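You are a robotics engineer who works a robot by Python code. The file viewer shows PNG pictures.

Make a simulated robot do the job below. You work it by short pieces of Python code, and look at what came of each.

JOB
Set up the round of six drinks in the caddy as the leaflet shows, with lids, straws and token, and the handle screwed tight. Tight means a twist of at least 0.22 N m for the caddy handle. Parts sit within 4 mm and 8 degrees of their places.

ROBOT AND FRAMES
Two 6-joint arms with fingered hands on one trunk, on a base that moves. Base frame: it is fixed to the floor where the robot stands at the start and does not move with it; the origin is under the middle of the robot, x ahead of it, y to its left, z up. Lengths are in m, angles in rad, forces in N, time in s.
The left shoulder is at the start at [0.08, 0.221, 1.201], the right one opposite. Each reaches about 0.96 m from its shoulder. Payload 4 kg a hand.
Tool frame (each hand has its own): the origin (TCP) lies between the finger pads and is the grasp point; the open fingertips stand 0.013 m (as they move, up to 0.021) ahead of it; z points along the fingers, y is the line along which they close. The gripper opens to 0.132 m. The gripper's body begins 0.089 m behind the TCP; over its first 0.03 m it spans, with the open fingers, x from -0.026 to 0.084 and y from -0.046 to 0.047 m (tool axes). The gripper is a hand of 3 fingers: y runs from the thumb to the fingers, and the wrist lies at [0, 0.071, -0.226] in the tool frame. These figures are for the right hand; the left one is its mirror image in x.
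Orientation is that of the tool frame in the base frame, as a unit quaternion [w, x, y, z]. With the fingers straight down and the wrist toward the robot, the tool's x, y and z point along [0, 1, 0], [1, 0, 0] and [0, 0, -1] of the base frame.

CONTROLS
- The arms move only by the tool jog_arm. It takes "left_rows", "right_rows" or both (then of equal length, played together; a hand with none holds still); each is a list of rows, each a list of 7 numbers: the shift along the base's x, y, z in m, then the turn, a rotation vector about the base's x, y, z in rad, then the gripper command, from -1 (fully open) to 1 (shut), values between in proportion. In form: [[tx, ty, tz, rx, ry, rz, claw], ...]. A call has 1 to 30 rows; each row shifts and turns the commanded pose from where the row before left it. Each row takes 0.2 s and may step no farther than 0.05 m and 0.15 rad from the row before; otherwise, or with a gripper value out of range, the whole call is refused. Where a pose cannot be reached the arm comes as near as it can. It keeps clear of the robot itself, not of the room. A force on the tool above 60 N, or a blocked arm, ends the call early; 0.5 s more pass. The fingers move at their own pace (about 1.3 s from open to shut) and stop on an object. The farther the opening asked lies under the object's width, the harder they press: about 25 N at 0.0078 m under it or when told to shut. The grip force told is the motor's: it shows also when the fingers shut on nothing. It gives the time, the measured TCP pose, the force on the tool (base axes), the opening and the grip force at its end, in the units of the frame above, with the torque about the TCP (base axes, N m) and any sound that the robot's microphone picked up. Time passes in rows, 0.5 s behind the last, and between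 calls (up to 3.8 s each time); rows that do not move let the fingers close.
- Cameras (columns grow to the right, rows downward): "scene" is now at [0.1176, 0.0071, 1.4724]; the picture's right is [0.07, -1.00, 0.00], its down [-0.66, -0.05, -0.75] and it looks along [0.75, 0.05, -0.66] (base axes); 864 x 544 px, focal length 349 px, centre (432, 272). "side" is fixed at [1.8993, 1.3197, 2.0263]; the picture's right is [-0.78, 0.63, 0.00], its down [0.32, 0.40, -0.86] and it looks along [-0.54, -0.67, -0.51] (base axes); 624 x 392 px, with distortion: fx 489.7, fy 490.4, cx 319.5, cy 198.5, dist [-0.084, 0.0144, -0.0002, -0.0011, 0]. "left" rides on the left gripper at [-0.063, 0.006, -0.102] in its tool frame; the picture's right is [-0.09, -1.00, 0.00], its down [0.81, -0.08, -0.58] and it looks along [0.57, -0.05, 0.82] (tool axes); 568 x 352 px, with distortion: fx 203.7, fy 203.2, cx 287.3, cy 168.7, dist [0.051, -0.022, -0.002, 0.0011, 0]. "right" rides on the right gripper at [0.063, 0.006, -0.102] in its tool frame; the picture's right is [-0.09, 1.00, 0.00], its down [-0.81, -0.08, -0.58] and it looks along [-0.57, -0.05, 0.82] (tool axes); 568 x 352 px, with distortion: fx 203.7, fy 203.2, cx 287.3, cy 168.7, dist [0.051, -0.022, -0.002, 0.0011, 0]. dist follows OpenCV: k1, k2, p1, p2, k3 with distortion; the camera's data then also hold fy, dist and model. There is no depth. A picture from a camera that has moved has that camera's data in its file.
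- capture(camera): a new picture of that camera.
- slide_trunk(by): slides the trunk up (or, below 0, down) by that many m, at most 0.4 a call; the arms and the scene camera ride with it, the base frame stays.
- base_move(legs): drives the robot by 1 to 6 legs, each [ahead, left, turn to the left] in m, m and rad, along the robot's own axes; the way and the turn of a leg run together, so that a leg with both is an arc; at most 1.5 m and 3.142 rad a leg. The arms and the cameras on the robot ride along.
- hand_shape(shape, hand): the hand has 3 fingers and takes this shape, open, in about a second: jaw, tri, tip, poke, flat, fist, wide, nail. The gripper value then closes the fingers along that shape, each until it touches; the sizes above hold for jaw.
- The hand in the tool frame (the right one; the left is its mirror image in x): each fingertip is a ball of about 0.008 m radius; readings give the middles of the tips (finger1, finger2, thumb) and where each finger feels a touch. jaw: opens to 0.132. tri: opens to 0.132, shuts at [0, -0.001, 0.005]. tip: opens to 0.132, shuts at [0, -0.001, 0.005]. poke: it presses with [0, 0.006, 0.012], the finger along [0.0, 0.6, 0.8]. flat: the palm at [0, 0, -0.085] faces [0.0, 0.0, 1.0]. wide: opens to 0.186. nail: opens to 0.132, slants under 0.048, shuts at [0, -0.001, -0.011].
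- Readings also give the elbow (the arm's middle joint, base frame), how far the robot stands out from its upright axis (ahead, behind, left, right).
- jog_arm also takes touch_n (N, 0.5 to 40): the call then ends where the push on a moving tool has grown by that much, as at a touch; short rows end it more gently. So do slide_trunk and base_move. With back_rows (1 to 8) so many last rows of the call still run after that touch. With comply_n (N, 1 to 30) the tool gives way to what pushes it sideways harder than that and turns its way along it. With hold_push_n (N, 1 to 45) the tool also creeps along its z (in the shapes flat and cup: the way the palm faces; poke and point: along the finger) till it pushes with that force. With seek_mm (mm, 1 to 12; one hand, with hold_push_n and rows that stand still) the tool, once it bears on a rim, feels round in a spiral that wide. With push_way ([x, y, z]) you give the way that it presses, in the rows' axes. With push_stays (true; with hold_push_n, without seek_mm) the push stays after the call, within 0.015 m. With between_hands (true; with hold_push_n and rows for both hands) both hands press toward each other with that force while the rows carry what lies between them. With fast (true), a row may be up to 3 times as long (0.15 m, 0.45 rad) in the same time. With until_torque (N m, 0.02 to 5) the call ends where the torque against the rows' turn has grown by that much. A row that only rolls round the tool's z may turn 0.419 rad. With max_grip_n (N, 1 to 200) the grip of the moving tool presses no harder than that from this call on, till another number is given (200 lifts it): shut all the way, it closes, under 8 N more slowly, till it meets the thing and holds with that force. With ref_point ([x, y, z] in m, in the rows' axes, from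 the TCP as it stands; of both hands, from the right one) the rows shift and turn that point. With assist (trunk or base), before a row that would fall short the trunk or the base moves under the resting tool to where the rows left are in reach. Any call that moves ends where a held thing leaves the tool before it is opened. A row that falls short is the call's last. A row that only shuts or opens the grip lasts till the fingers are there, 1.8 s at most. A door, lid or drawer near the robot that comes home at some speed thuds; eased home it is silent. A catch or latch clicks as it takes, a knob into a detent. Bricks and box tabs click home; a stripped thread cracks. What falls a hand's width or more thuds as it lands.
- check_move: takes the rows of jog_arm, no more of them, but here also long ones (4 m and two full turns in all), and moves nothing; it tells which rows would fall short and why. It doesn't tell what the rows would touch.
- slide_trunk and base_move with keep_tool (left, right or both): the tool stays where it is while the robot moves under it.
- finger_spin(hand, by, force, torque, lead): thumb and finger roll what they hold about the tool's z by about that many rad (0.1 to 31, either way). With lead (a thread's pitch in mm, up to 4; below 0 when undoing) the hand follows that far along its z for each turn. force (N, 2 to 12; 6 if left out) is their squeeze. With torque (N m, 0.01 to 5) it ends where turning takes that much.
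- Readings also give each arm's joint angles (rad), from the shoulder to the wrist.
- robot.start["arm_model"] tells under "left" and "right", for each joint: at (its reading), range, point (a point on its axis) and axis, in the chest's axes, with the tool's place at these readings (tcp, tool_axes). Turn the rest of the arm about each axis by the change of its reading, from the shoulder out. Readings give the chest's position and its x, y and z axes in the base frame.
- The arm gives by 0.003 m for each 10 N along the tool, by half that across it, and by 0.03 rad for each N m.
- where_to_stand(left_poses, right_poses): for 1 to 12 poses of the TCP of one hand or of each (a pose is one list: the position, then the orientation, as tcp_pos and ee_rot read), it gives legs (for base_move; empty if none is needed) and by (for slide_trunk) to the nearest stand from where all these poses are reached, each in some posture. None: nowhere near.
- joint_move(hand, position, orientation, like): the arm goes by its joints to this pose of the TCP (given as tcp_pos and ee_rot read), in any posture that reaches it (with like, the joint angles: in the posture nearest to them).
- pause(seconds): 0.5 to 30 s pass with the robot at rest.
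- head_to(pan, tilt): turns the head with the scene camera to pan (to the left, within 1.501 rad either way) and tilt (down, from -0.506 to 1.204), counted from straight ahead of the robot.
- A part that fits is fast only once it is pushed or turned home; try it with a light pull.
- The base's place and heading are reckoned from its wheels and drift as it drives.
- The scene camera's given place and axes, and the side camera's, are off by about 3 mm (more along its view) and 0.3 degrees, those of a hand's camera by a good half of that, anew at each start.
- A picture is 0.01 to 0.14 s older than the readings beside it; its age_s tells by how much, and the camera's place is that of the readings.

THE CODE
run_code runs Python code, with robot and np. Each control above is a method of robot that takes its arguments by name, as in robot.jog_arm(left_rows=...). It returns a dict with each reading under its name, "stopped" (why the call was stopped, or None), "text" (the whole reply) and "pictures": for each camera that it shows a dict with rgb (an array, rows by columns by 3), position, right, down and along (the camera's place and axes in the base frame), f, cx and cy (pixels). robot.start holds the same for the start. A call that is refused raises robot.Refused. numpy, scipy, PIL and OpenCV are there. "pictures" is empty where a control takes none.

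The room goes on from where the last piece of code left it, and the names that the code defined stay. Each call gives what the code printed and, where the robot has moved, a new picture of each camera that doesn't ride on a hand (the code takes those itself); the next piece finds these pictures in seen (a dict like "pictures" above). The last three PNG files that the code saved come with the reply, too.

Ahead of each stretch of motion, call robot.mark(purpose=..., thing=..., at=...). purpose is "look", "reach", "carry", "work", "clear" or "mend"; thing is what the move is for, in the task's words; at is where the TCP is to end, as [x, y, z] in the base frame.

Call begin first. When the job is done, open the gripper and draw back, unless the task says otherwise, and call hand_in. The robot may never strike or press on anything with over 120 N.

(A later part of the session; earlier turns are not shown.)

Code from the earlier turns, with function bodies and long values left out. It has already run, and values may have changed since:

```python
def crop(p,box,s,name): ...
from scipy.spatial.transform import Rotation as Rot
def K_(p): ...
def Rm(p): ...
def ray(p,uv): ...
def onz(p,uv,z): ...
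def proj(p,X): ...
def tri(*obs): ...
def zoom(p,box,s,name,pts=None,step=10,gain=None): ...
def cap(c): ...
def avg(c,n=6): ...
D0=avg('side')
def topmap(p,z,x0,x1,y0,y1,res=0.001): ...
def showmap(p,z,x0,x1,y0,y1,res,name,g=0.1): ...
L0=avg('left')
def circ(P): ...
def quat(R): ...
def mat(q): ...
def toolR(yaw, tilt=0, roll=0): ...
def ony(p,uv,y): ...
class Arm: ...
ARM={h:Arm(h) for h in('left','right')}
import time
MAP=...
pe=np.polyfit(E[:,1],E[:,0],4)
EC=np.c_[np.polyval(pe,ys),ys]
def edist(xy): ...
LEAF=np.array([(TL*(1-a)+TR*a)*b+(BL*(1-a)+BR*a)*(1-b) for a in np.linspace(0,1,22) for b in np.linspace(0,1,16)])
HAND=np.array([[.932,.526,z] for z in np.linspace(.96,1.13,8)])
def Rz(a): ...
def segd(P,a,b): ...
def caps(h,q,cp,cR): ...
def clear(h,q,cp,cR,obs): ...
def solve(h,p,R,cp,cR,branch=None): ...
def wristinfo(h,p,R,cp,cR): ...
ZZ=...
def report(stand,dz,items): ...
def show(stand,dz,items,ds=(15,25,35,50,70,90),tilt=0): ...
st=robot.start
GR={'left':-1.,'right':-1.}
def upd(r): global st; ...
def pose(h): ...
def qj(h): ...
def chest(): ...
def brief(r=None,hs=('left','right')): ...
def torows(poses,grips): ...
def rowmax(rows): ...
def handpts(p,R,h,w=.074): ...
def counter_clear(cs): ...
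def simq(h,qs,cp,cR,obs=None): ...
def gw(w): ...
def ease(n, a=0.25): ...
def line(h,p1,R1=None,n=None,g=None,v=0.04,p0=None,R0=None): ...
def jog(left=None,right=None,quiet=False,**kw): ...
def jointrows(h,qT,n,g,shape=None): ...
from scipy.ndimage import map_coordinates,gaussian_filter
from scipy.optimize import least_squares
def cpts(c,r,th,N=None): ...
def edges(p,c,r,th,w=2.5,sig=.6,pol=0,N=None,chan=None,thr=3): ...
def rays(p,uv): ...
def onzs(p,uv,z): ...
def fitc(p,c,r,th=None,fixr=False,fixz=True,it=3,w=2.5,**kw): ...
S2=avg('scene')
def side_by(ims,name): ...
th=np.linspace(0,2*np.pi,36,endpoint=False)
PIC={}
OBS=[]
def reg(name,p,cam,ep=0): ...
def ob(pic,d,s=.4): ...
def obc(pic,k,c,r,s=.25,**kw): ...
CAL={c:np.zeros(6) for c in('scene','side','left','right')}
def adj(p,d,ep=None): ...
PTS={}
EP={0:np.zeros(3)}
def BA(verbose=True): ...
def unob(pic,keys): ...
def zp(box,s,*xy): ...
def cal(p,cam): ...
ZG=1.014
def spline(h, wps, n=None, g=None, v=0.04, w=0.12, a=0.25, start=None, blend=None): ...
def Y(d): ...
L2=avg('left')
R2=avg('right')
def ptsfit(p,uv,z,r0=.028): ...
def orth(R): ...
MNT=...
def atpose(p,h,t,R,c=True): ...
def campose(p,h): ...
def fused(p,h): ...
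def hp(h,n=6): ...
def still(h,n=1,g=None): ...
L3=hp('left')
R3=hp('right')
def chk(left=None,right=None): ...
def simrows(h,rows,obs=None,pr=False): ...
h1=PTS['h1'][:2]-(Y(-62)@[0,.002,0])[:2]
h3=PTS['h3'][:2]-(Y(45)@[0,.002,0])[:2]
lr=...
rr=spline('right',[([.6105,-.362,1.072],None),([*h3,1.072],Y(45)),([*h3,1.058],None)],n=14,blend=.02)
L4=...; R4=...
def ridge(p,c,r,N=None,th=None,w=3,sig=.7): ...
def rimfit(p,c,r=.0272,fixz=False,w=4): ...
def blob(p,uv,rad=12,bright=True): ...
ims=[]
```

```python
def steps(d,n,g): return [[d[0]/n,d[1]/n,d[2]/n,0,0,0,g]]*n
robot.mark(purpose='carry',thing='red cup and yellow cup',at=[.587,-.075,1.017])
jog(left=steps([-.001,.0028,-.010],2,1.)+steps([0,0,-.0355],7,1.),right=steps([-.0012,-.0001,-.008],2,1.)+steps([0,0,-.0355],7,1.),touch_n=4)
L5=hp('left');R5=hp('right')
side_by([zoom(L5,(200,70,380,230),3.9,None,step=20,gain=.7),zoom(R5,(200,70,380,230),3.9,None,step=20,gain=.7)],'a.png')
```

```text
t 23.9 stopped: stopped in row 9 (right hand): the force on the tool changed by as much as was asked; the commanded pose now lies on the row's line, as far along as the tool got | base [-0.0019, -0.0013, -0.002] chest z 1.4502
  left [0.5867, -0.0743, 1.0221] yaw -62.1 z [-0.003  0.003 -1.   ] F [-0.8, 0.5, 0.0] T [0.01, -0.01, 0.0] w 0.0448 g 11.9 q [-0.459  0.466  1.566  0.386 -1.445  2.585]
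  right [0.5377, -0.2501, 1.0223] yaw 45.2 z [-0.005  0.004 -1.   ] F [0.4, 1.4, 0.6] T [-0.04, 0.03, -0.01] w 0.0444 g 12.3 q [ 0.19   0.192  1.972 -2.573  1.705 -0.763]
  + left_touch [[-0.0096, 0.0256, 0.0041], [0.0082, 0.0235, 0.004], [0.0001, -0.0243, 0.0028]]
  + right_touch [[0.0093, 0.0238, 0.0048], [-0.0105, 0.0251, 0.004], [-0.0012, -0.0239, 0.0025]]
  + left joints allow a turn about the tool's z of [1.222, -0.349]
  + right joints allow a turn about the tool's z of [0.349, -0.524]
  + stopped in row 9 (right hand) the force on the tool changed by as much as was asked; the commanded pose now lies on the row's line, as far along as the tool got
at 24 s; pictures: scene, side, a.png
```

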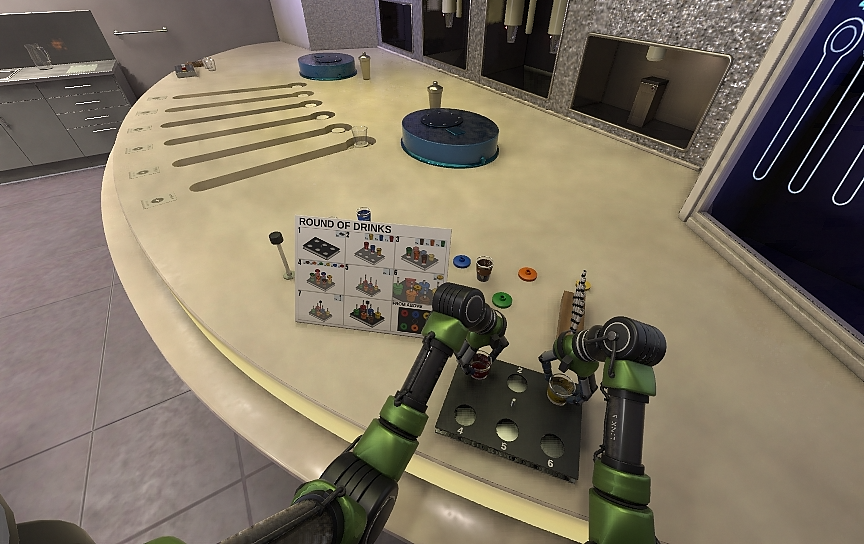

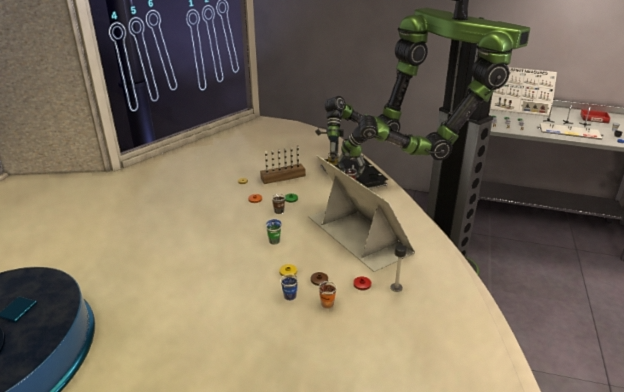

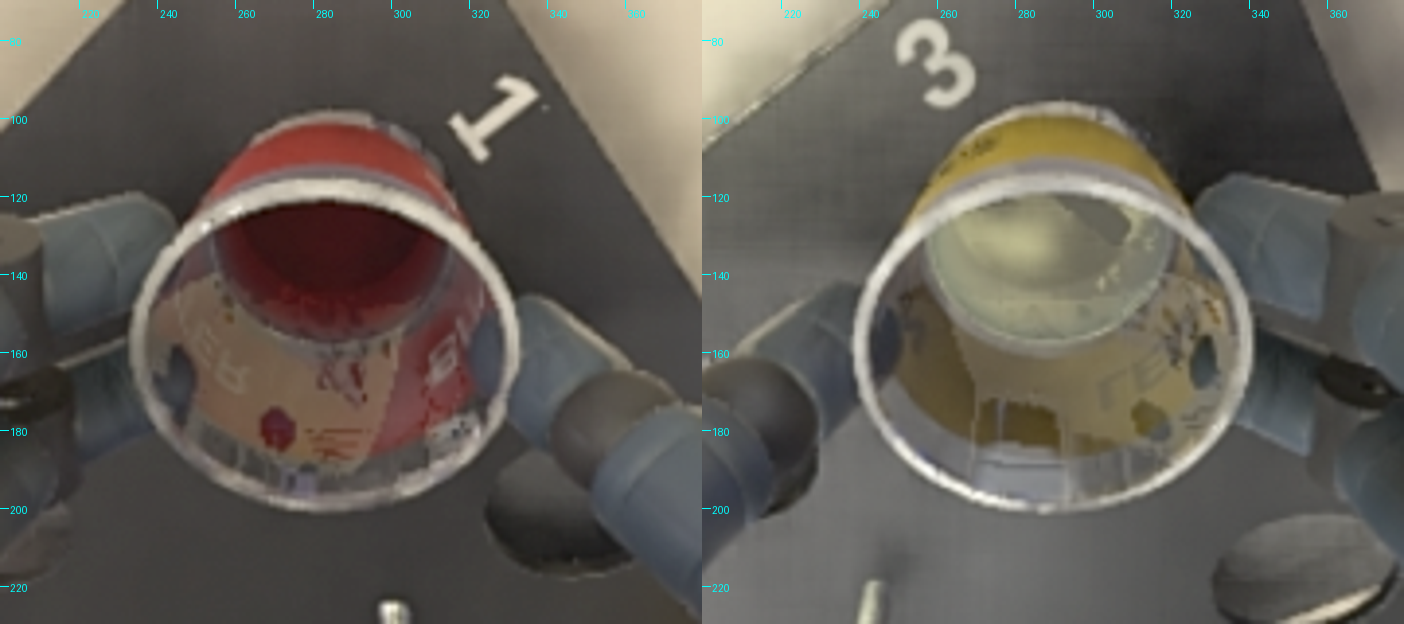

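```python
D0c=cal(D0,'side');S2c=cal(S2,'scene')
for k,uv in dict(blue=(289.2,280),orange=(327.3,287.4),green=(273.3,226.5)).items(): MAP[k]=tuple(onz(D0c,uv,1.0205)[:2].round(4))
MAP['ylid']=tuple(onz(D0c,(287.2,267.6),.9697)[:2].round(4));MAP['token']=tuple(onz(S2c,(582.8,284),.96)[:2].round(4))
MAP['blid']=tuple(onz(S2c,(462.3,258),.9697)[:2].round(4));MAP['brown']=tuple(onz(S2c,(485,262.2),1.0205)[:2].round(4))
for k in('brlid','rlid','glid','olid','h1','h2','h3','h4','h5','h6','s1','s6'):MAP[k]=tuple(PTS[k][:2].round(4))
MAP['handle']=tuple(PTS['knob'][:2].round(4));MAP['stud']=tuple(PTS['studtop'][:2].round(4))
print({k:[float(x) for x in v] for k,v in MAP.items()})
print(onz(S2c,(363.5,210.5),1.0205))
TL=tri((S2c,(296.3,215.5)),(D0c,(388,202)))[0];TR=tri((S2c,(452.3,228.5)),(D0c,(315.5,154.5)))[0];BL=PTS['lBL'];BR=onz(S2c,(442,339.7),.955);print(TL,TR,BL,BR)
LEAF=np.array([(TL*(1-a)+TR*a)*b+(BL*(1-a)+BR*a)*(1-b) for a in np.linspace(0,1,30) for b in np.linspace(0,1,20)])
HAND=np.array([[*MAP['handle'],z] for z in np.linspace(.96,1.125,9)])
EC=EC+[-.008,0];pe[-1]-=.008
def best(h,k,cp,cR,ds,obs,tilt=0,z=None):
    p=np.r_[MAP[k],ZZ[k] if z is None else z];sh=cR@ARM[h].pt[1]+cp;az=np.arctan2(*(p-sh)[1::-1]);sg=1 if h=='right' else -1;o=[]
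    for d in ds:
        R=toolR(az+sg*np.radians(d),0,tilt*sg);wd=wristinfo(h,p,R,cp,cR)
        if wd>.716:continue
        s=[0,.8,.7,-2.6,1.1,-.7] if h=='right' else [0,.8,.7,.5,-1.1,2.4]
        pl=cR.T@(p-cp);s[0]=np.arctan2(*(pl-ARM[h].pt[1])[1::-1])*(-sg)
        q,e=ARM[h].ik(pl,cR.T@R,s,it=30)
        if e<1e-3:o.append((d,round(wd,3),round(float(clear(h,q,cp,cR,obs)),3),round(float(ARM[h].margin(q).min()),2),int(np.degrees(az))))
    return o
def along(y,dist):
    x=np.polyval(pe,y);t=np.array([np.polyval(np.polyder(pe),y),1]);t/=np.linalg.norm(t);n=np.array([t[1],-t[0]]);return np.array([x,y])-n*dist,np.arctan2(n[1],n[0])
for ye in(.75,.85,.95):
  for dh in(0,.25):
    xy,a=along(ye,.185);cR=Rz(a+dh);print('stand',xy.round(3),round(a+dh,3))
    for dz in(.18,):
        cp=np.r_[xy,1.2022+dz]
        for h,k in[('right','blue'),('right','ylid'),('right','brlid'),('right','rlid'),('left','orange'),('left','brlid'),('left','rlid'),('left','handle')]:
            print('   ',h,k,best(h,k,cp,cR,(30,50),LEAF if k=='handle' else np.r_[LEAF,HAND]))
```

```text
{'red': [0.707, 0.524], 'blue': [1.2216, 0.341], 'orange': [1.1508, 0.443], 'green': [1.0904, 0.0624], 'brown': [0.95, -0.1023], 'yellow': [0.62, -0.362], 'rlid': [1.0004, 0.4417], 'ylid': [1.1545, 0.2349], 'brlid': [1.0972, 0.3346], 'blid': [1.0276, -0.0348], 'glid': [0.8551, -0.1557], 'olid': [0.9775, -0.2473], 'token': [0.9355, -0.4136], 'handle': [0.9229, 0.5249], 'h1': [0.5867, -0.0748], 'h2': [0.5607, -0.1629], 'h3': [0.5342, -0.2512], 'h4': [0.4756, -0.0417], 'h5': [0.4494, -0.1297], 'h6': [0.4227, -0.2179], 'stud': [0.5058, -0.1466], 's1': [0.6967, -0.3131], 's6': [0.8414, -0.3561]}
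[1.2212 0.3375 1.0205]
[0.88   0.4194 1.2138] [0.8449 0.0039 1.2152] [0.7334 0.4368 0.9548] [0.6949 0.0187 0.955 ]
stand [0.591 0.856] -0.613
    right blue [(30, np.float64(0.707), -0.02, 0.12, -22)]
    right ylid [(30, np.float64(0.707), -0.053, 0.14, -32)]
    right brlid [(30, np.float64(0.612), -0.035, 0.09, -27), (50, np.float64(0.628), -0.048, 0.28, -27)]
    right rlid [(30, np.float64(0.487), -0.006, 0.09, -21), (50, np.float64(0.504), -0.017, 0.29, -21)]
    left orange [(30, np.float64(0.618), 0.123, 0.39, -56), (50, np.float64(0.635), 0.131, 0.48, -56)]
    left brlid [(30, np.float64(0.695), 0.056, 0.51, -64), (50, np.float64(0.711), 0.073, 0.5, -64)]
    left rlid [(30, np.float64(0.564), 0.033, 0.38, -68), (50, np.float64(0.581), 0.045, 0.43, -68)]
    left handle [(30, np.float64(0.432), 0.064, 0.1, -73), (50, np.float64(0.45), 0.064, 0.01, -73)]
stand [0.591 0.856] -0.363
    right blue [(30, np.float64(0.651), -0.003, 0.09, -23), (50, np.float64(0.668), -0.016, 0.28, -23)]
    right ylid [(30, np.float64(0.656), -0.052, 0.1, -34), (50, np.float64(0.672), -0.055, 0.29, -34)]
    right brlid [(30, np.float64(0.56), -0.019, 0.09, -29), (50, np.float64(0.576), -0.03, 0.28, -29)]
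    right rlid [(30, np.float64(0.436), -0.001, 0.1, -23), (50, np.float64(0.452), -0.01, 0.26, -23)]
    left orange [(30, np.float64(0.674), 0.133, 0.44, -55), (50, np.float64(0.691), 0.144, 0.65, -55)]
    left brlid []
    left rlid [(30, np.float64(0.616), 0.034, 0.41, -66), (50, np.float64(0.632), 0.046, 0.53, -66)]
    left handle [(30, np.float64(0.484), 0.064, 0.19, -70), (50, np.float64(0.502), 0.064, 0.09, -70)]
stand [0.668 0.962] -0.648
    right blue [(30, np.float64(0.695), 0.023, 0.11, -32), (50, np.float64(0.712), 0.028, 0.3, -32)]
    right ylid []
    right brlid [(30, np.float64(0.613), 0.005, 0.09, -38), (50, np.float64(0.629), 0.003, 0.28, -38)]
    right rlid [(30, np.float64(0.48), 0.009, 0.09, -36), (50, np.float64(0.496), 0.002, 0.29, -36)]
    left orange [(30, np.float64(0.664), 0.167, 0.43, -65), (50, np.float64(0.68), 0.181, 0.61, -65)]
    left brlid []
    left rlid [(30, np.float64(0.631), 0.055, 0.43, -77), (50, np.float64(0.648), 0.062, 0.57, -77)]
    left handle [(30, np.float64(0.512), 0.064, 0.23, -83), (50, np.float64(0.529), 0.064, 0.14, -83)]
stand [0.668 0.962] -0.398
    right blue [(30, np.float64(0.643), -0.034, 0.09, -34), (50, np.float64(0.659), -0.018, 0.28, -34)]
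    right ylid [(30, np.float64(0.669), 0.001, 0.1, -44), (50, np.float64(0.686), -0.016, 0.29, -44)]
    right brlid [(30, np.float64(0.565), -0.01, 0.09, -41), (50, np.float64(0.581), 0.0, 0.28, -41)]
    right rlid [(30, np.float64(0.433), 0.0, 0.1, -39), (50, np.float64(0.449), 0.004, 0.26, -39)]
    left orange []
    left brlid []
    left rlid [(30, np.float64(0.681), 0.054, 0.48, -75), (50, np.float64(0.697), 0.062, 0.69, -75)]
    left handle [(30, np.float64(0.56), 0.064, 0.29, -80), (50, np.float64(0.577), 0.064, 0.23, -80)]
stand [0.75  1.066] -0.68
    right blue [(30, np.float64(0.701), 0.039, 0.11, -42)]
    right ylid []
    right brlid [(30, np.float64(0.634), -0.038, 0.09, -50), (50, np.float64(0.65), -0.035, 0.28, -50)]
    right rlid [(30, np.float64(0.498), -0.013, 0.09, -50), (50, np.float64(0.514), -0.006, 0.29, -50)]
    left orange []
    left brlid []
    left rlid [(30, np.float64(0.714), 0.058, 0.46, -85)]
    left handle [(30, np.float64(0.607), 0.064, 0.32, -92), (50, np.float64(0.624), 0.064, 0.33, -92)]
stand [0.75  1.066] -0.43
    right blue [(30, np.float64(0.652), 0.01, 0.09, -44), (50, np.float64(0.669), 0.011, 0.28, -44)]
    right ylid [(30, np.float64(0.7), 0.005, 0.13, -54), (50, np.float64(0.716), 0.023, 0.33, -54)]
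    right brlid [(30, np.float64(0.59), -0.046, 0.09, -53), (50, np.float64(0.607), -0.052, 0.28, -53)]
    right rlid [(30, np.float64(0.457), -0.021, 0.1, -55), (50, np.float64(0.473), -0.017, 0.28, -55)]
    left orange []
    left brlid []
    left rlid []
    left handle [(30, np.float64(0.651), 0.064, 0.37, -89), (50, np.float64(0.668), 0.064, 0.46, -89)]
at 24 s; pictures: none, as the robot has not moved
```

```python
def caps(h,q,cp,cR):
    p,R,P,A=ARM[h].fk(q);P=P@cR.T+cp;p=cR@p+cp;R=cR@R
    sx=1 if h=='right' else -1;e=np.array([0,0,1e-6])
    return [(P[1],P[2],.045),(P[2],P[2]+e,.06),(P[2],P[3],.05),(P[3],P[4],.036),(P[4],P[4]+e,.052),(P[4],P[5],.04),(P[5],p+R@[0,0,-.11],.047),(p+R@[0,0,-.11],p+R@[sx*.065,.006,-.11],.025)]
HAND=np.array([[MAP['handle'][0]+.015*np.cos(a),MAP['handle'][1]+.015*np.sin(a),z] for z in (1.0,1.05,1.09,1.117) for a in (0,1.57,3.14,4.71)])
t0=time.time();RES={}
for ye in(.6,.65,.7,.75,.8,.85,.9,.95):
  for dh in(-.4,-.2,0,.2,.4):
    xy,a=along(ye,.175+.05*abs(dh));cR=Rz(a+dh)
    for dz in(.18,.25,.32):
        cp=np.r_[xy,1.2022+dz];o={}
        for h in('left','right'):
          for k in('blue','orange','ylid','brlid','rlid','handle'):
            b=[x for x in best(h,k,cp,cR,(32,),LEAF if k=='handle' else np.r_[LEAF,HAND]) if x[1]<.706]
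            if b:o[h[0]+k]=b[0]
        RES[(ye,dh,dz)]=o
print(time.time()-t0)
for pair in[('lblue','rorange'),('lorange','rblue'),('lylid','rrlid'),('lylid','rbrlid'),('lbrlid','rrlid'),('lbrlid','rylid'),('lrlid','rylid'),('lrlid','rbrlid'),('lhandle','rbrlid'),('lhandle','rrlid'),('lhandle','rylid'),('lylid','lylid'),('lylid','lhandle')]:
    c=[(min(o[pair[0]][2],o[pair[1]][2]),k,o[pair[0]],o[pair[1]]) for k,o in RES.items() if pair[0] in o and pair[1] in o]
    c.sort(key=lambda x:-x[0]);print(pair);[print('    ',x) for x in c[:2]]
```

```text
1.567514181137085
('lblue', 'rorange')
     (0.038, (0.8, -0.4, 0.18), (32, np.float64(0.68), 0.135, 0.49, -59), (32, np.float64(0.696), 0.038, 0.13, -23))
     (0.032, (0.85, -0.4, 0.18), (32, np.float64(0.703), 0.167, 0.54, -63), (32, np.float64(0.688), 0.032, 0.13, -28))
('lorange', 'rblue')
     (0.075, (0.9, 0, 0.25), (32, np.float64(0.704), 0.181, 0.59, -70), (32, np.float64(0.705), 0.075, 0.16, -37))
     (0.049, (0.85, 0, 0.25), (32, np.float64(0.675), 0.181, 0.53, -66), (32, np.float64(0.705), 0.049, 0.16, -32))
('lylid', 'rrlid')
     (-0.007, (0.7, -0.4, 0.18), (32, np.float64(0.703), 0.045, 0.57, -58), (32, np.float64(0.596), -0.007, 0.11, -16))
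     (-0.02, (0.65, -0.4, 0.18), (32, np.float64(0.683), 0.006, 0.52, -54), (32, np.float64(0.612), -0.02, 0.11, -11))
('lylid', 'rbrlid')
     (-0.028, (0.6, -0.2, 0.18), (32, np.float64(0.7), 0.023, 0.56, -50), (32, np.float64(0.689), -0.028, 0.14, -11))
('lbrlid', 'rrlid')
     (0.008, (0.85, -0.4, 0.18), (32, np.float64(0.675), 0.088, 0.51, -72), (32, np.float64(0.577), 0.008, 0.11, -35))
     (0.008, (0.85, -0.4, 0.25), (32, np.float64(0.698), 0.107, 0.61, -72), (32, np.float64(0.603), 0.008, 0.13, -35))
('lbrlid', 'rylid')
     (-0.044, (0.6, 0.2, 0.18), (32, np.float64(0.68), -0.003, 0.52, -49), (32, np.float64(0.678), -0.044, 0.13, -18))
     (-0.044, (0.7, 0, 0.18), (32, np.float64(0.663), 0.029, 0.5, -60), (32, np.float64(0.7), -0.044, 0.15, -27))
('lrlid', 'rylid')
     (0.002, (0.85, 0.2, 0.18), (32, np.float64(0.673), 0.047, 0.51, -76), (32, np.float64(0.679), 0.002, 0.13, -43))
     (-0.002, (0.8, 0.4, 0.18), (32, np.float64(0.683), 0.045, 0.52, -69), (32, np.float64(0.646), -0.002, 0.12, -41))
('lrlid', 'rbrlid')
     (0.033, (0.95, -0.2, 0.25), (32, np.float64(0.696), 0.051, 0.6, -87), (32, np.float64(0.699), 0.033, 0.17, -48))
     (0.028, (0.9, -0.2, 0.25), (32, np.float64(0.655), 0.05, 0.53, -83), (32, np.float64(0.687), 0.028, 0.16, -43))
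('lhandle', 'rbrlid')
     (0.04, (0.95, 0, 0.32), (32, np.float64(0.631), 0.067, 0.47, -92), (32, np.float64(0.681), 0.04, 0.19, -50))
     (0.033, (0.95, -0.2, 0.25), (32, np.float64(0.579), 0.067, 0.38, -94), (32, np.float64(0.699), 0.033, 0.17, -48))
('lhandle', 'rrlid')
     (0.024, (0.95, 0.2, 0.32), (32, np.float64(0.671), 0.067, 0.51, -89), (32, np.float64(0.537), 0.024, 0.14, -54))
     (0.021, (0.95, 0, 0.32), (32, np.float64(0.631), 0.067, 0.47, -92), (32, np.float64(0.559), 0.021, 0.14, -50))
('lhandle', 'rylid')
     (0.029, (0.9, 0.4, 0.25), (32, np.float64(0.647), 0.067, 0.44, -82), (32, np.float64(0.694), 0.029, 0.17, -51))
     (0.015, (0.9, 0.2, 0.18), (32, np.float64(0.597), 0.067, 0.34, -85), (32, np.float64(0.692), 0.015, 0.14, -48))
('lylid', 'lylid')
     (0.062, (0.65, -0.4, 0.25), (32, np.float64(0.705), 0.062, 0.59, -54), (32, np.float64(0.705), 0.062, 0.59, -54))
     (0.045, (0.7, -0.4, 0.18), (32, np.float64(0.703), 0.045, 0.57, -58), (32, np.float64(0.703), 0.045, 0.57, -58))
('lylid', 'lhandle')
     (0.062, (0.65, -0.4, 0.25), (32, np.float64(0.705), 0.062, 0.59, -54), (32, np.float64(0.314), 0.067, 0.11, -57))
     (0.037, (0.6, -0.4, 0.25), (32, np.float64(0.69), 0.037, 0.59, -49), (32, np.float64(0.299), 0.067, 0.06, -47))
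at 24 s; pictures: none, as the robot has not moved
```

```python
print('table legs',[onz(L0,uv,0).round(2) for uv in[(322,206),(342,233),(530,218),(518,257)]],onz(D0,(620,258),0))
def basepose(): return np.array(st['robot x, y, heading'],float)
def leg_to(goal,start=None):
    s=basepose() if start is None else np.array(start);d=Rz(-s[2])[:2,:2]@(np.array(goal[:2])-s[:2]);t=goal[2]-s[2]
    V=np.eye(2) if abs(t)<1e-6 else np.array([[np.sin(t),-(1-np.cos(t))],[1-np.cos(t),np.sin(t)]])/t
    return [*map(float,np.linalg.solve(V,d)),float(t)]
def legpath(leg,s,n=25):
    o=[]
    for u in np.linspace(0,1,n):
        t=leg[2]*u;V=np.eye(2) if abs(t)<1e-6 else np.array([[np.sin(t),-(1-np.cos(t))],[1-np.cos(t),np.sin(t)]])/t
        o.append(np.r_[s[:2]+Rz(s[2])[:2,:2]@V@(np.array(leg[:2])*u),s[2]+t])
    return o
EXTRA=np.array([[*PTS[k][:2],1.10] for k in('s1','s2','s3','s4','s6')]+[[*MAP['h%d'%i],1.05] for i in range(1,7)])
def simdrive(leg,s,qs,cz,hang=.062):
    m={h:9 for h in qs};me=9;mb=9;mcol=9;obs=np.r_[LEAF,HAND,EXTRA]
    for b in legpath(leg,s):
        cp=np.r_[b[:2],cz];cR=Rz(b[2]);me=min(me,edist(b[:2]))
        for c in([.29,.245],[.29,-.245]):mb=min(mb,edist(b[:2]+cR[:2,:2]@c)+.19)
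        for c in([-.03,.11],[-.03,-.11]):mcol=min(mcol,edist(b[:2]+cR[:2,:2]@c)-.115)
        for h,q in qs.items():
            p,R=ARM[h].fk(q)[:2];p=cR@p+cp;R=cR@R
            cs=caps(h,q,cp,cR)+handpts(p,R,h,.05)+[(p,p+R[:,2]*max(hang-.025,1e-4),.028)]
            m[h]=min(m[h],min(segd(obs,a,c)-r for a,c,r in cs))
    print('leg',np.round(leg,3),'centre-edge %.3f base-foot %.3f column-ledge %.3f'%(me,mb,mcol),{h:round(float(v),3) for h,v in m.items()})
def qfor(h,p,R,b,cz,q0=None):
    cp=np.r_[b[:2],cz];cR=Rz(b[2]);q,e=ARM[h].ik(cR.T@(np.array(p)-cp),cR.T@R,qj(h) if q0 is None else q0,it=80);return q,e
xy,a=along(.88,.175);SA=np.r_[xy,a+.03];print(SA)
for h,k in(('right','blue'),('left','orange')):print(best(h,k,np.r_[SA[:2],1.45],Rz(SA[2]),(28,35,45),np.r_[LEAF,HAND]))
def inrobot(p,b): return np.r_[Rz(-b[2])[:2,:2]@(np.array(p[:2])-b[:2]),p[2]]
print(inrobot([*MAP['blue'],1.3],SA),inrobot([*MAP['orange'],1.3],SA))
b0=basepose();Q={}
for h,p,yw in(('left',[.72,.02,1.26],-45),('right',[.72,-.22,1.26],33)):
    Q[h],e=qfor(h,p,Y(yw),b0,1.45);print(h,Q[h].round(2),e)
simdrive(leg_to(SA),b0,Q,1.45,hang=.015)
```

```text
table legs [array([0.38, 1.95, 0.  ]), array([0.13, 2.32, 0.  ]), array([-0.48,  1.37,  0.  ]), array([-0.72,  1.72,  0.  ])] [-1.3538  0.6034  0.    ]
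[ 0.7001  0.987  -0.628 ]
[(28, np.float64(0.695), 0.062, 0.11, -35), (35, np.float64(0.7), 0.062, 0.19, -35), (45, np.float64(0.708), 0.06, 0.28, -35)]
[(28, np.float64(0.695), 0.181, 0.48, -69), (35, np.float64(0.7), 0.181, 0.63, -69), (45, np.float64(0.708), 0.181, 0.55, -69)]
[ 0.8015 -0.2164  1.3   ] [ 0.6843 -0.1755  1.3   ]
left [-0.24  1.    1.32  0.34 -1.69  2.75] 1.3702060925997013e-06
right [ 0.06  0.94  1.45 -2.74  1.78 -0.43] 1.8237951438742364e-07
leg [ 0.367  1.176 -0.626] centre-edge 0.175 base-foot 0.076 column-ledge 0.088 {'left': 0.018, 'right': 0.017}
at 24 s; pictures: none, as the robot has not moved
```

```python
pl,_=pose('left');pr,_=pose('right');g=gw(.082)
lr=still('left',1,g)+spline('left',[(pl+[0,0,.07],None),([.73,.07,1.29],Y(-42))],g=g,v=.045,blend=.05)
rr=still('right',1,g)+spline('right',[(pr+[0,0,.11],None),([.76,-.225,1.29],Y(35))],g=g,v=.045,blend=.05)
simrows('left',lr,obs=np.r_[LEAF,EXTRA[:5]]);simrows('right',rr,obs=np.r_[LEAF,EXTRA[:5]])
Q={'left':qfor('left',[.73,.07,1.29],Y(-42),b0,1.45)[0],'right':qfor('right',[.76,-.225,1.29],Y(35),b0,1.45)[0]}
simdrive(leg_to(SA),b0,Q,1.45,hang=.015)
if chk(lr,rr):
    robot.mark(purpose='clear',thing='red cup and yellow cup',at=[.73,.07,1.29])
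    jog(left=lr,right=rr)
    L6=hp('left');R6=hp('right');S6=avg('scene')
    zoom(L6,(0,0,568,352),2.2,'a.png',step=50);zoom(R6,(0,0,568,352),2.2,'b.png',step=50)
    zoom(S6,(425,330,625,490),6,'c.png',gain=.7)
```

```text
left 12 rows (np.float64(0.04), np.float64(0.049)) joint margin 0.24 clear 0.086 ikerr 0.0000 arm low 1.073 [-0.17  1.04  1.35  0.36 -1.76  2.76]
right 13 rows (np.float64(0.04), np.float64(0.026)) joint margin 0.06 clear 0.097 ikerr 0.0000 arm low 1.029 [ 0.07  1.08  1.25 -2.72  1.74 -0.48]
leg [ 0.367  1.176 -0.626] centre-edge 0.175 base-foot 0.076 column-ledge 0.088 {'left': 0.048, 'right': 0.048}
t 28.2 stopped: None | base [-0.0019, -0.0013, -0.002] chest z 1.4496
  left [0.7308, 0.069, 1.2886] yaw -42.1 z [ 0.008  0.001 -1.   ] F [-0.5, -0.4, 0.0] T [0.02, 0.0, 0.04] w 0.0805 g 0.2 q [-0.175  1.028  1.375  0.354 -1.763  2.761]
  right [0.7601, -0.2254, 1.2896] yaw 34.7 z [ 0.001 -0.007 -1.   ] F [0.0, 0.3, -0.1] T [0.02, -0.02, -0.04] w 0.0809 g 0.1 q [ 0.07   1.07   1.285 -2.726  1.756 -0.473]
  + left joints allow a turn about the tool's z of [0.873, -0.175]
  + right joints allow a turn about the tool's z of [0.175, -0.873]
at 28 s; pictures: scene, side, a.png, b.png, c.png
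```

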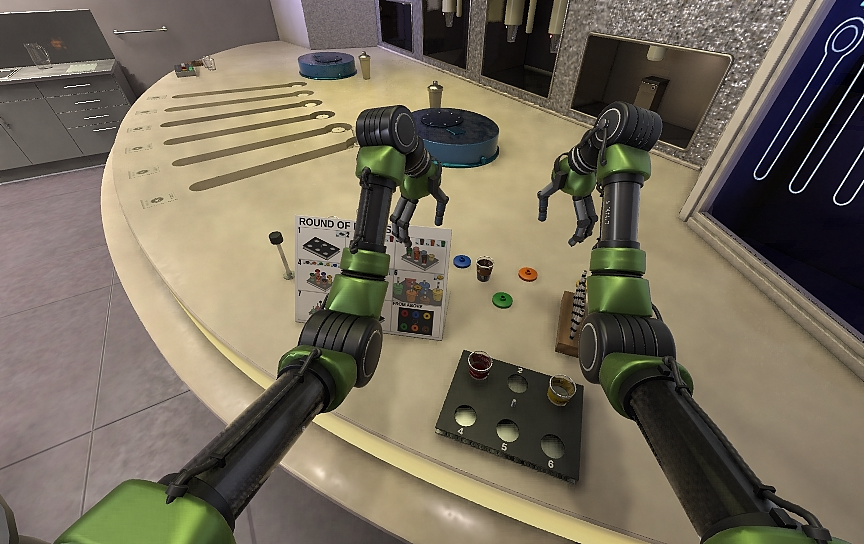

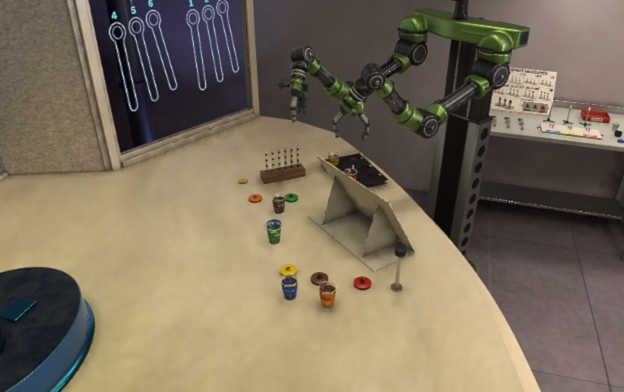

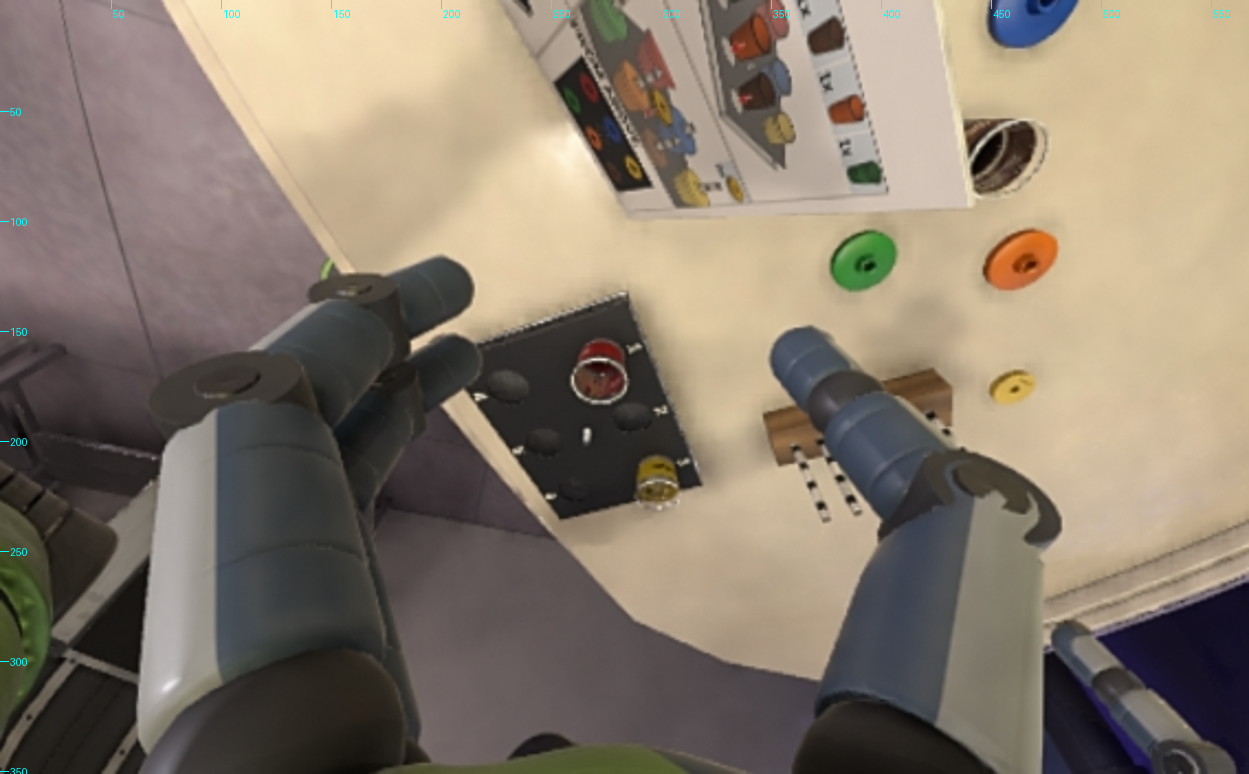

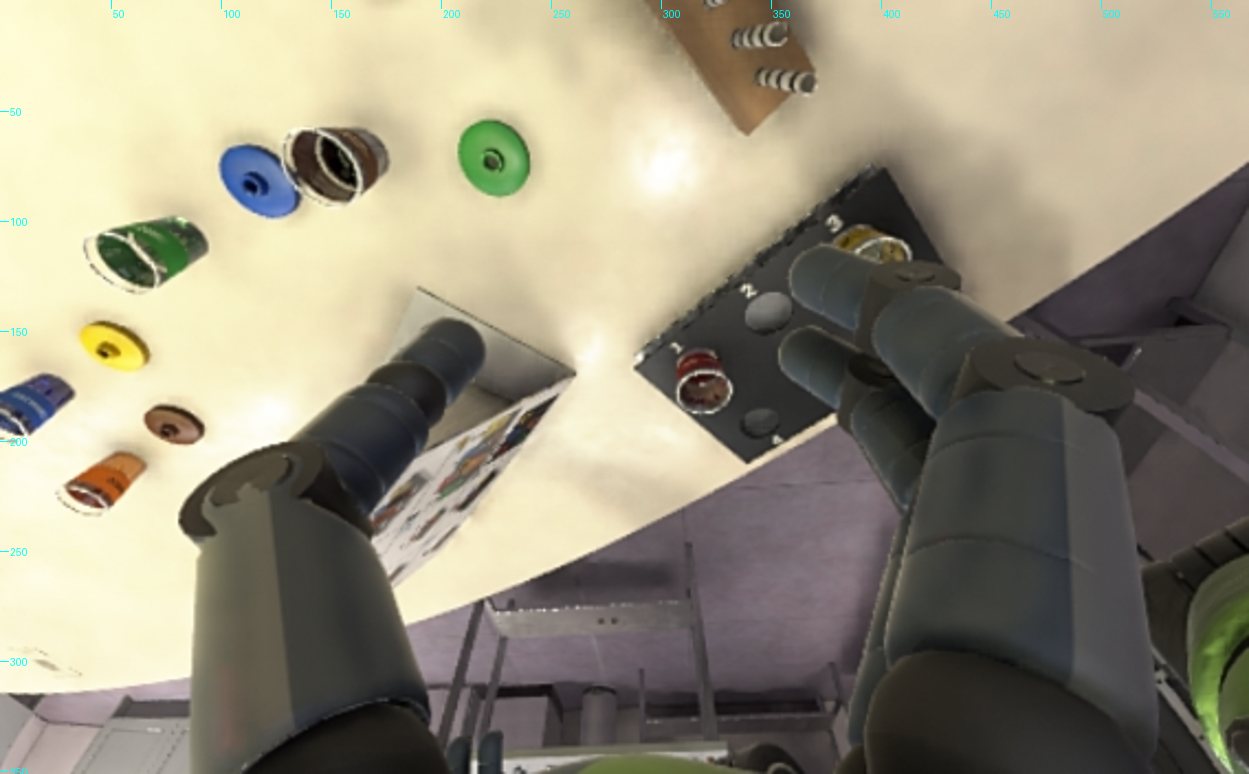

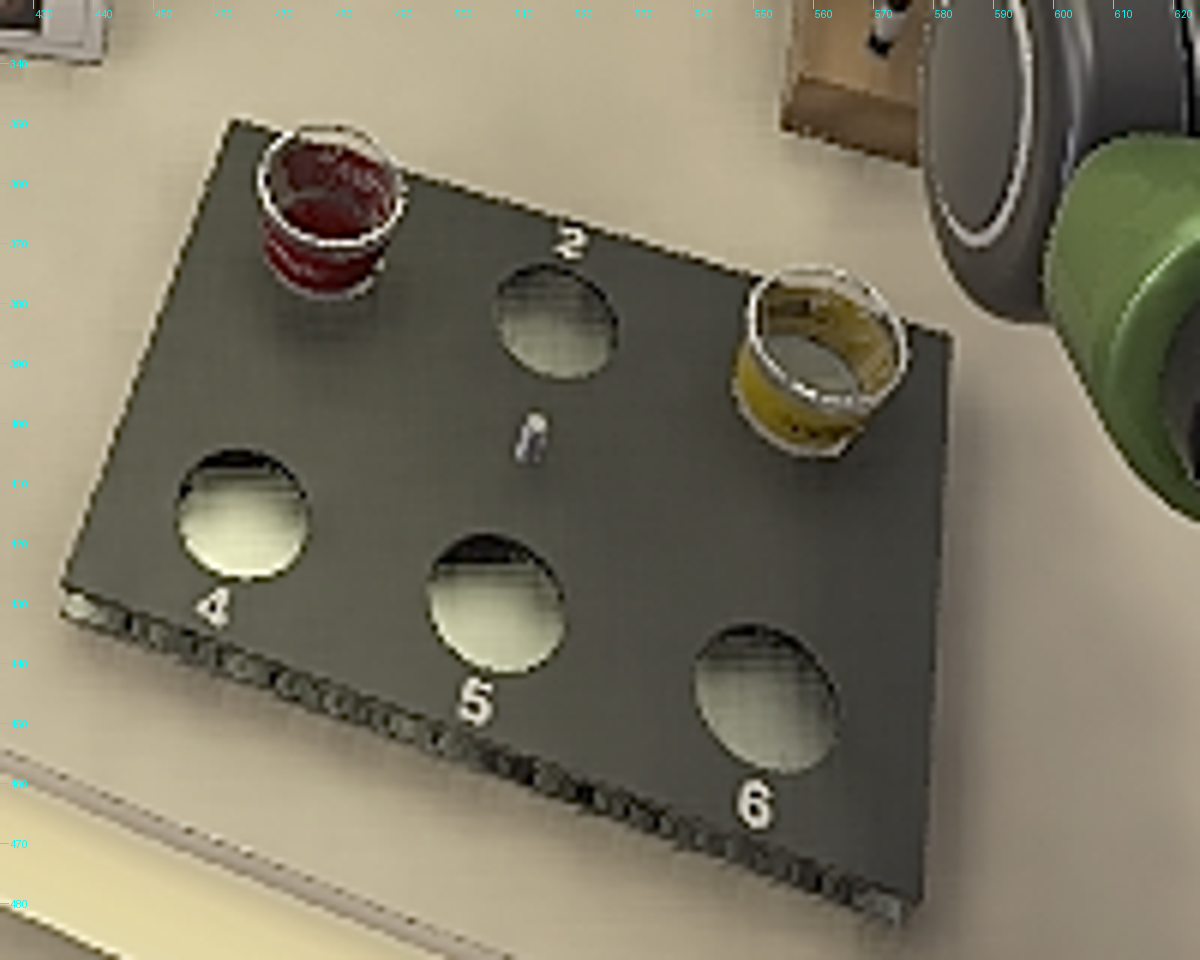

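```python
reg('L6',L6['raw'],'left');reg('R6',R6['raw'],'right');reg('S6',S6,'scene')
ob('L6',dict(zip(['glid','olid','token','c1','c3','c6','lTR','brown','s1','s2'],zp((0,0),2.2,(868,265),(1030,264),(1014,388),(627,296),(703,485),(560,519),(972,206),(1009,158),(827,519),(858,513)))),.6)
ob('R6',dict(zip(['glid','blid','ylid','brlid','c1','c4','c3','brown','green','orange','lBR','s1','s2'],zp((0,0),2.2,(491,161),(252,186),(106,351),(170,431),(634,369),(748,464),(885,170),(322,167),(122,263),(83,499),(576,374),(808,83),(779,33)))),.6)
ob('S2',dict(blid=(462.3,258),brown=(485,262.2),token=(582.8,284),blue=(363.5,210.5),lTR=(452.3,228.5),lTL=(296.3,215.5),lBR=(442,339.7)),.6)
ob('D0',dict(blue=(289.2,280),orange=(327.3,287.4),green=(273.3,226.5),ylid=(287.2,267.6),token=(242.2,179.6),lTL=(388,202),lTR=(315.5,154.5)),.7)
S6c=cal(S6,'scene')
for k in('h2','h4','h5','h6'):
    c,r,m,e=fitc(S6c,PTS[k],.024);ob('S6',{k:proj(S6c,c)[0]},.25)
for k,kk in(('h1','r1'),('h3','r3')):
    for pic,p in(('S6',S6c),('L6',L6),('R6',R6)):
        if (pic,k)==('R6','h3'):continue
        c,r,m,n=rimfit(p,[*PTS[k][:2],1.028],fixz=True,w=2.5);print(pic,kk,c,r,m,n);ob(pic,{kk:proj(p,c)[0]},.35)
BA()
robot.mark(purpose='reach',thing='blue cup and orange cup',at=[*MAP['blue'],1.29])
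upd(robot.base_move(legs=[leg_to(SA)]));brief()
L7=hp('left');R7=hp('right');S7=avg('scene')
zoom(L7,(0,0,568,352),2.2,'a.png',step=50);zoom(R7,(0,0,568,352),2.2,'b.png',step=50)
```

```text
S6 r1 [ 0.5874 -0.0731  1.028 ] 0.02665530361632057 0.42229872293545606 61
L6 r1 [ 0.5856 -0.0741  1.028 ] 0.026762254396052784 0.44212821838400007 90
R6 r1 [ 0.5877 -0.0732  1.028 ] 0.026518031787827724 0.4916132861078684 77
S6 r3 [ 0.5356 -0.2511  1.028 ] 0.026681827085331 0.283835417510838 66
L6 r3 [ 0.536  -0.2499  1.028 ] 0.02432922659541711 0.4698241099435081 50
scene [-1.   3.5 -4.1 -6.   2.6  3.6] +- [1.5 1.8 1.5 1.8 1.7 1.4]
side [ 0.5 -0.  -1.  -1.1  4.4 -1.3] +- [1.9 1.9 3.3 1.1 1.1 2.5]
left [ 1.7 -0.2 -1.7 -0.9  0.7 -3.7] +- [1.  0.9 1.3 1.8 1.8 2. ]
right [ 0.8  0.7  1.  -2.5  1.5  0.6] +- [1.  1.  1.3 2.1 1.8 1.7]
{0: [0.0, 0.0, 0.0]}
{'blid': [1.0268, -0.0342, 0.9707], 'blue': [1.2212, 0.339, 1.0194], 'brlid': [1.0958, 0.335, 0.9687], 'brown': [0.9561, -0.1028, 1.0177], 'c1': [0.6475, -0.0368, 0.9832], 'c3': [0.5643, -0.3152, 0.9841], 'c4': [0.4461, 0.0228, 0.9833], 'c6': [0.3625, -0.2553, 0.9843], 'glid': [0.8553, -0.1555, 0.9687], 'green': [1.0899, 0.0603, 1.019], 'h1': [0.5865, -0.0744, 0.9849], 'h2': [0.5604, -0.1627, 0.9845], 'h3': [0.5339, -0.2509, 0.9844], 'h4': [0.4752, -0.0413, 0.9845], 'h5': [0.4489, -0.1294, 0.9848], 'h6': [0.4223, -0.2176, 0.9849], 'hfoot': [0.9248, 0.5272, 0.9558], 'knob': [0.9226, 0.5254, 1.1172], 'lBL': [0.7327, 0.4372, 0.9549], 'lBR': [0.6942, 0.0194, 0.956], 'lTL': [0.8797, 0.4198, 1.2138], 'lTR': [0.8433, 0.0044, 1.2152], 'olid': [0.977, -0.2469, 0.9686], 'orange': [1.1515, 0.4422, 1.0197], 'r1': [0.586, -0.0731, 1.0298], 'r3': [0.5351, -0.2508, 1.028], 'red': [0.6998, 0.5274, 1.02], 'rk1': [0.6811, -0.2786, 0.9892], 'rk2': [0.6636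, -0.3367, 0.9901], 'rlid': [0.9996, 0.4419, 0.9692], 's1': [0.6961, -0.3146, 1.0956], 's2': [0.7247, -0.3236, 1.0969], 's3': [0.754, -0.332, 1.0961], 's4': [0.7829, -0.3407, 1.096], 's6': [0.8413, -0.3559, 1.0974], 'studtop': [0.5055, -0.1463, 1.0066], 'token': [0.9367, -0.4143, 0.9587], 'yellow': [0.6092, -0.3617, 1.0201], 'ylid': [1.153, 0.2337, 0.9678]}
bad [('S2', 's1', [1.1, -0.9]), ('L6', 'c1', [0.1, 2.0]), ('R6', 'brlid', [-1.1, 0.2])]
t 34.9 stopped: None | base [0.6871, 0.9717, -0.647] chest z 1.449
  left [1.311, 0.5905, 1.2878] yaw -79.4 z [ 0.006 -0.003 -1.   ] F [0.1, 0.3, -0.4] T [0.0, -0.03, 0.02] w 0.0805 g 0.1 q [-0.175  1.028  1.377  0.354 -1.763  2.761]
  right [1.1556, 0.3386, 1.2887] yaw -2.4 z [-0.    -0.006 -1.   ] F [0.5, 0.1, 1.1] T [0.01, 0.02, 0.02] w 0.0809 g 0.1 q [ 0.07   1.068  1.288 -2.724  1.754 -0.473]
at 35 s; pictures: scene, side, a.png, b.png
```

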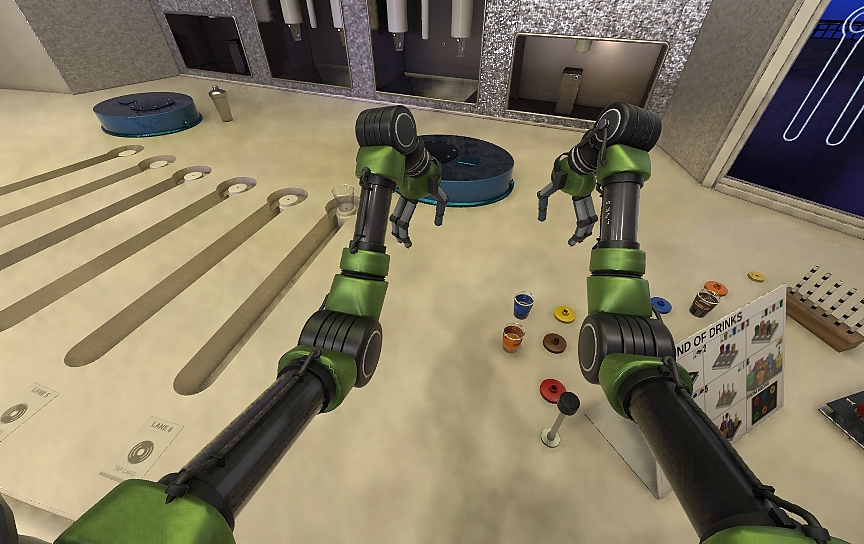

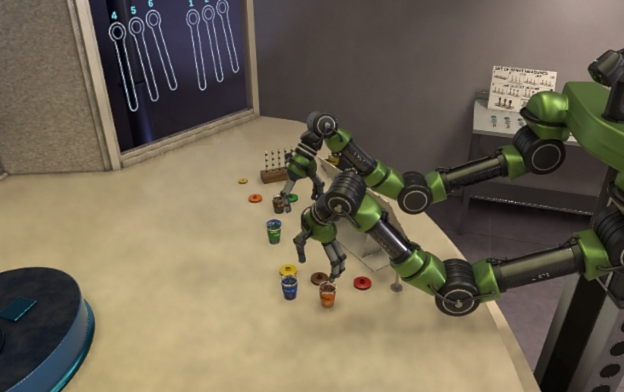

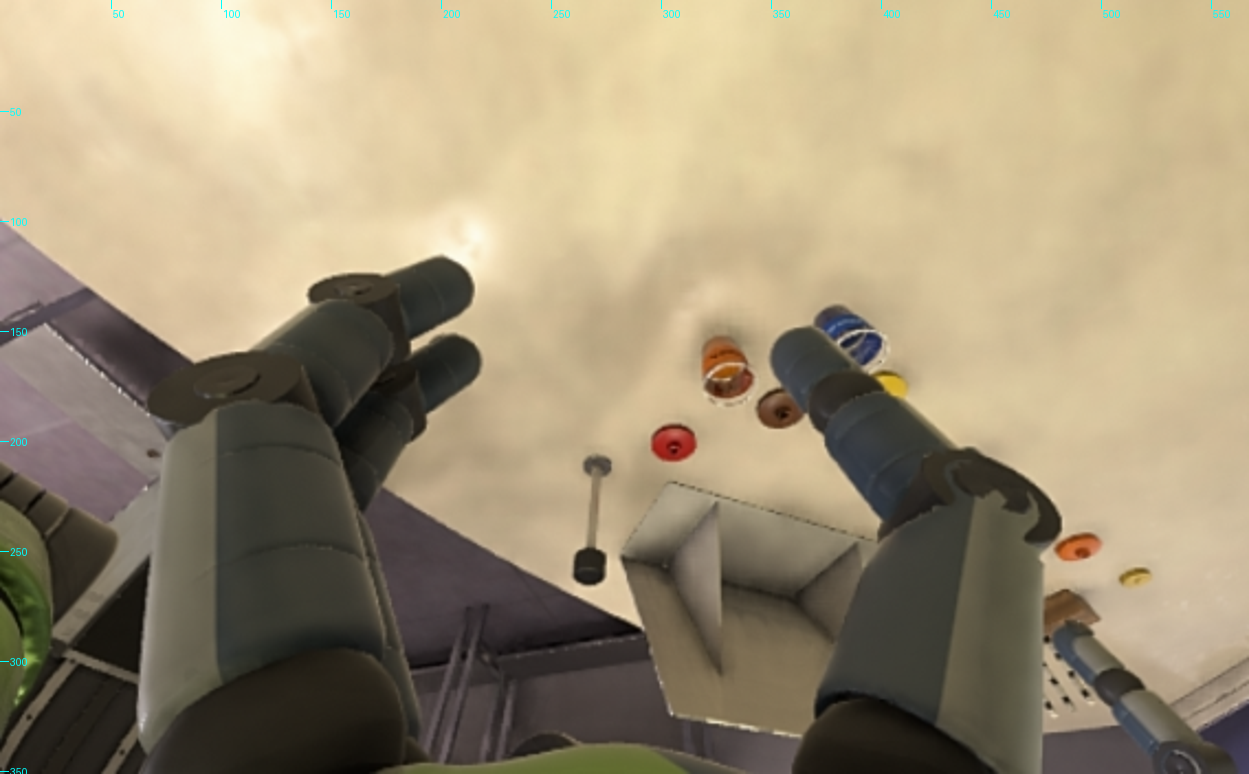

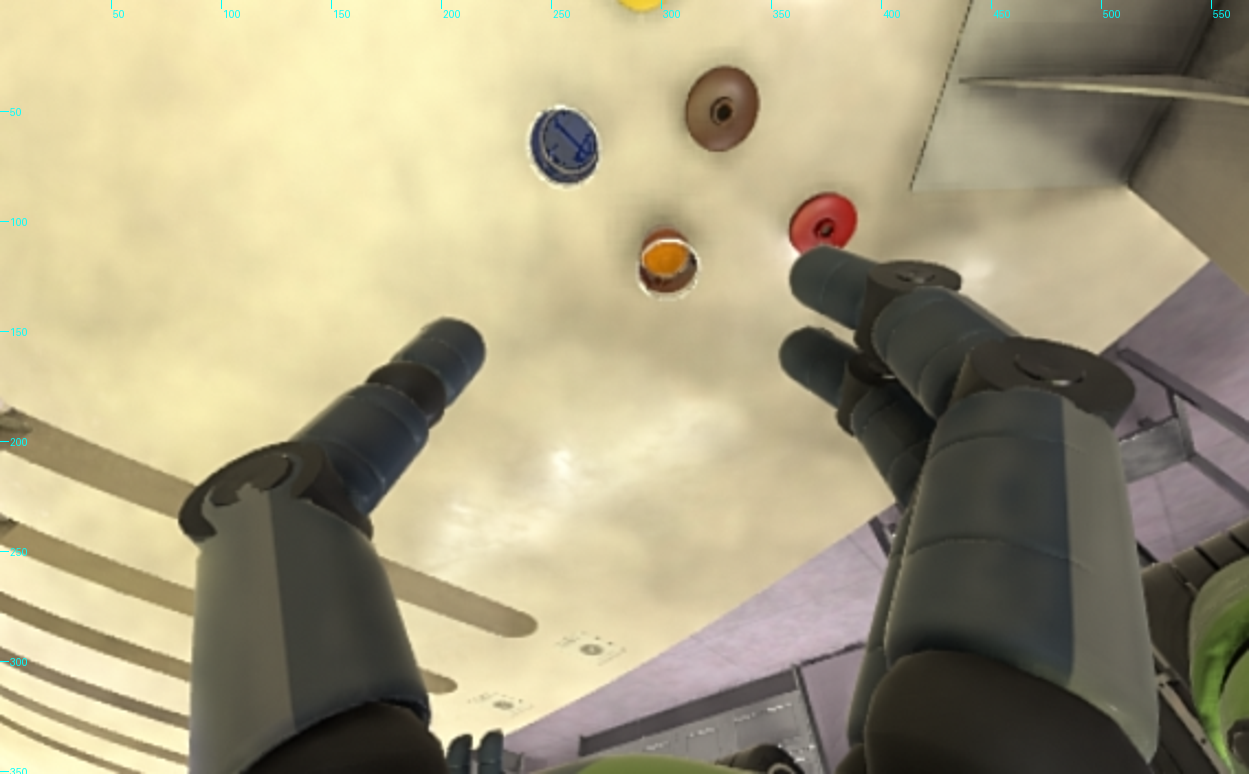

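```python
zoom(S7,(490,270,790,460),4.5,'a.png',step=20)
reg('L7',L7['raw'],'left',1);reg('R7',R7['raw'],'right',1);reg('S7',S7,'scene',1)
ob('L7',dict(zip(['rlid','brlid','olid','hfoot','lBL','lTL','orange','blue'],zp((0,0),2.2,(674,448),(783,414),(1083,552),(597,465),(621,556),(672,715),(729,384),(861,349)))),.6)
ob('R7',dict(zip(['rlid','brlid','orange','blue','lBL'],zp((0,0),2.2,(827,230),(724,112),(668,268),(564,145),(1128,185)))),.6)
def localize(pics,x0):
    O=[o for o in OBS if o[0] in pics and o[1] in PTS]
    def f(x): return np.concatenate([(proj(adj(PIC[o[0]]['p'],CAL[PIC[o[0]]['cam']],x),PTS[o[1]])[0]-o[2])/o[3] for o in O])
    s=least_squares(f,x0,loss='soft_l1',x_scale=.001);print('drift',s.x,'res',[(o[0],o[1],(r*o[3]).round(1).tolist()) for o,r in zip(O,s.fun.reshape(-1,2)) if np.abs(r*o[3]).max()>1.0]);return s.x
EP[1]=localize(['L7','R7'],np.zeros(3));DR=EP[1]
def W(p):
    p=np.array(p,float);o=p.copy();o[...,:2]=(p[...,:2]-DR[:2])@Rz(DR[2])[:2,:2];return o
def Winv(p):
    p=np.array(p,float);o=p.copy();o[...,:2]=p[...,:2]@Rz(DR[2])[:2,:2].T+DR[:2];return o
S7c=cal(S7,'scene')
print({k:proj(S7c,W(PTS[k]))[0].round(1) for k in('rlid','brlid','ylid','blid','olid','token','knob','hfoot','lTR','lBR','c1','blue','orange')})
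for k in('blue','orange'):
    print(k,W(PTS[k]),[rimfit(p,W([*PTS[k][:2],1.020]),fixz=True,w=2) for p in(R7,L7,S7c)])
```

```text
drift [ 0.0278 -0.0218  0.029 ] res [('L7', 'rlid', [0.8, 1.1]), ('L7', 'brlid', [1.0, 0.8]), ('L7', 'olid', [0.5, 2.3]), ('L7', 'lTL', [1.1, -0.7]), ('L7', 'orange', [1.4, 0.1]), ('L7', 'blue', [-0.6, 2.8])]
{'rlid': array([553.6, 386.9]), 'brlid': array([555.3, 339.5]), 'ylid': array([565.4, 310.8]), 'blid': array([662.5, 301.5]), 'olid': array([718.3, 285.4]), 'token': array([757.2, 276. ]), 'knob': array([571.1, 399.1]), 'hfoot': array([549.8, 436.2]), 'lTR': array([785.8, 282.8]), 'lBR': array([782.3, 404.6]), 'c1': array([826.4, 402.9]), 'blue': array([524.7, 297.7]), 'orange': array([513.4, 330.1])}
blue [1.2033 0.3261 1.0194] [(array([1.2037, 0.3282, 1.02  ]), np.float64(0.027494588412909745), 0.23240024797960798, 52), (array([1.2053, 0.328 , 1.02  ]), np.float64(0.026163094945330208), 0.6585797990382568, 44), (array([1.204, 0.327, 1.02 ]), np.float64(0.027877032324546667), 1.1113774737432238, 44)]
orange [1.1366 0.4313 1.0197] [(array([1.1347, 0.4332, 1.02  ]), np.float64(0.0274303008538814), 0.21146961413959567, 53), (array([1.1345, 0.4309, 1.02  ]), np.float64(0.027695612074736253), 0.35993535943100796, 33), (array([1.1343, 0.4317, 1.02  ]), np.float64(0.026323822791156023), 0.5551161148426644, 32)]
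at 35 s; pictures: a.png
```

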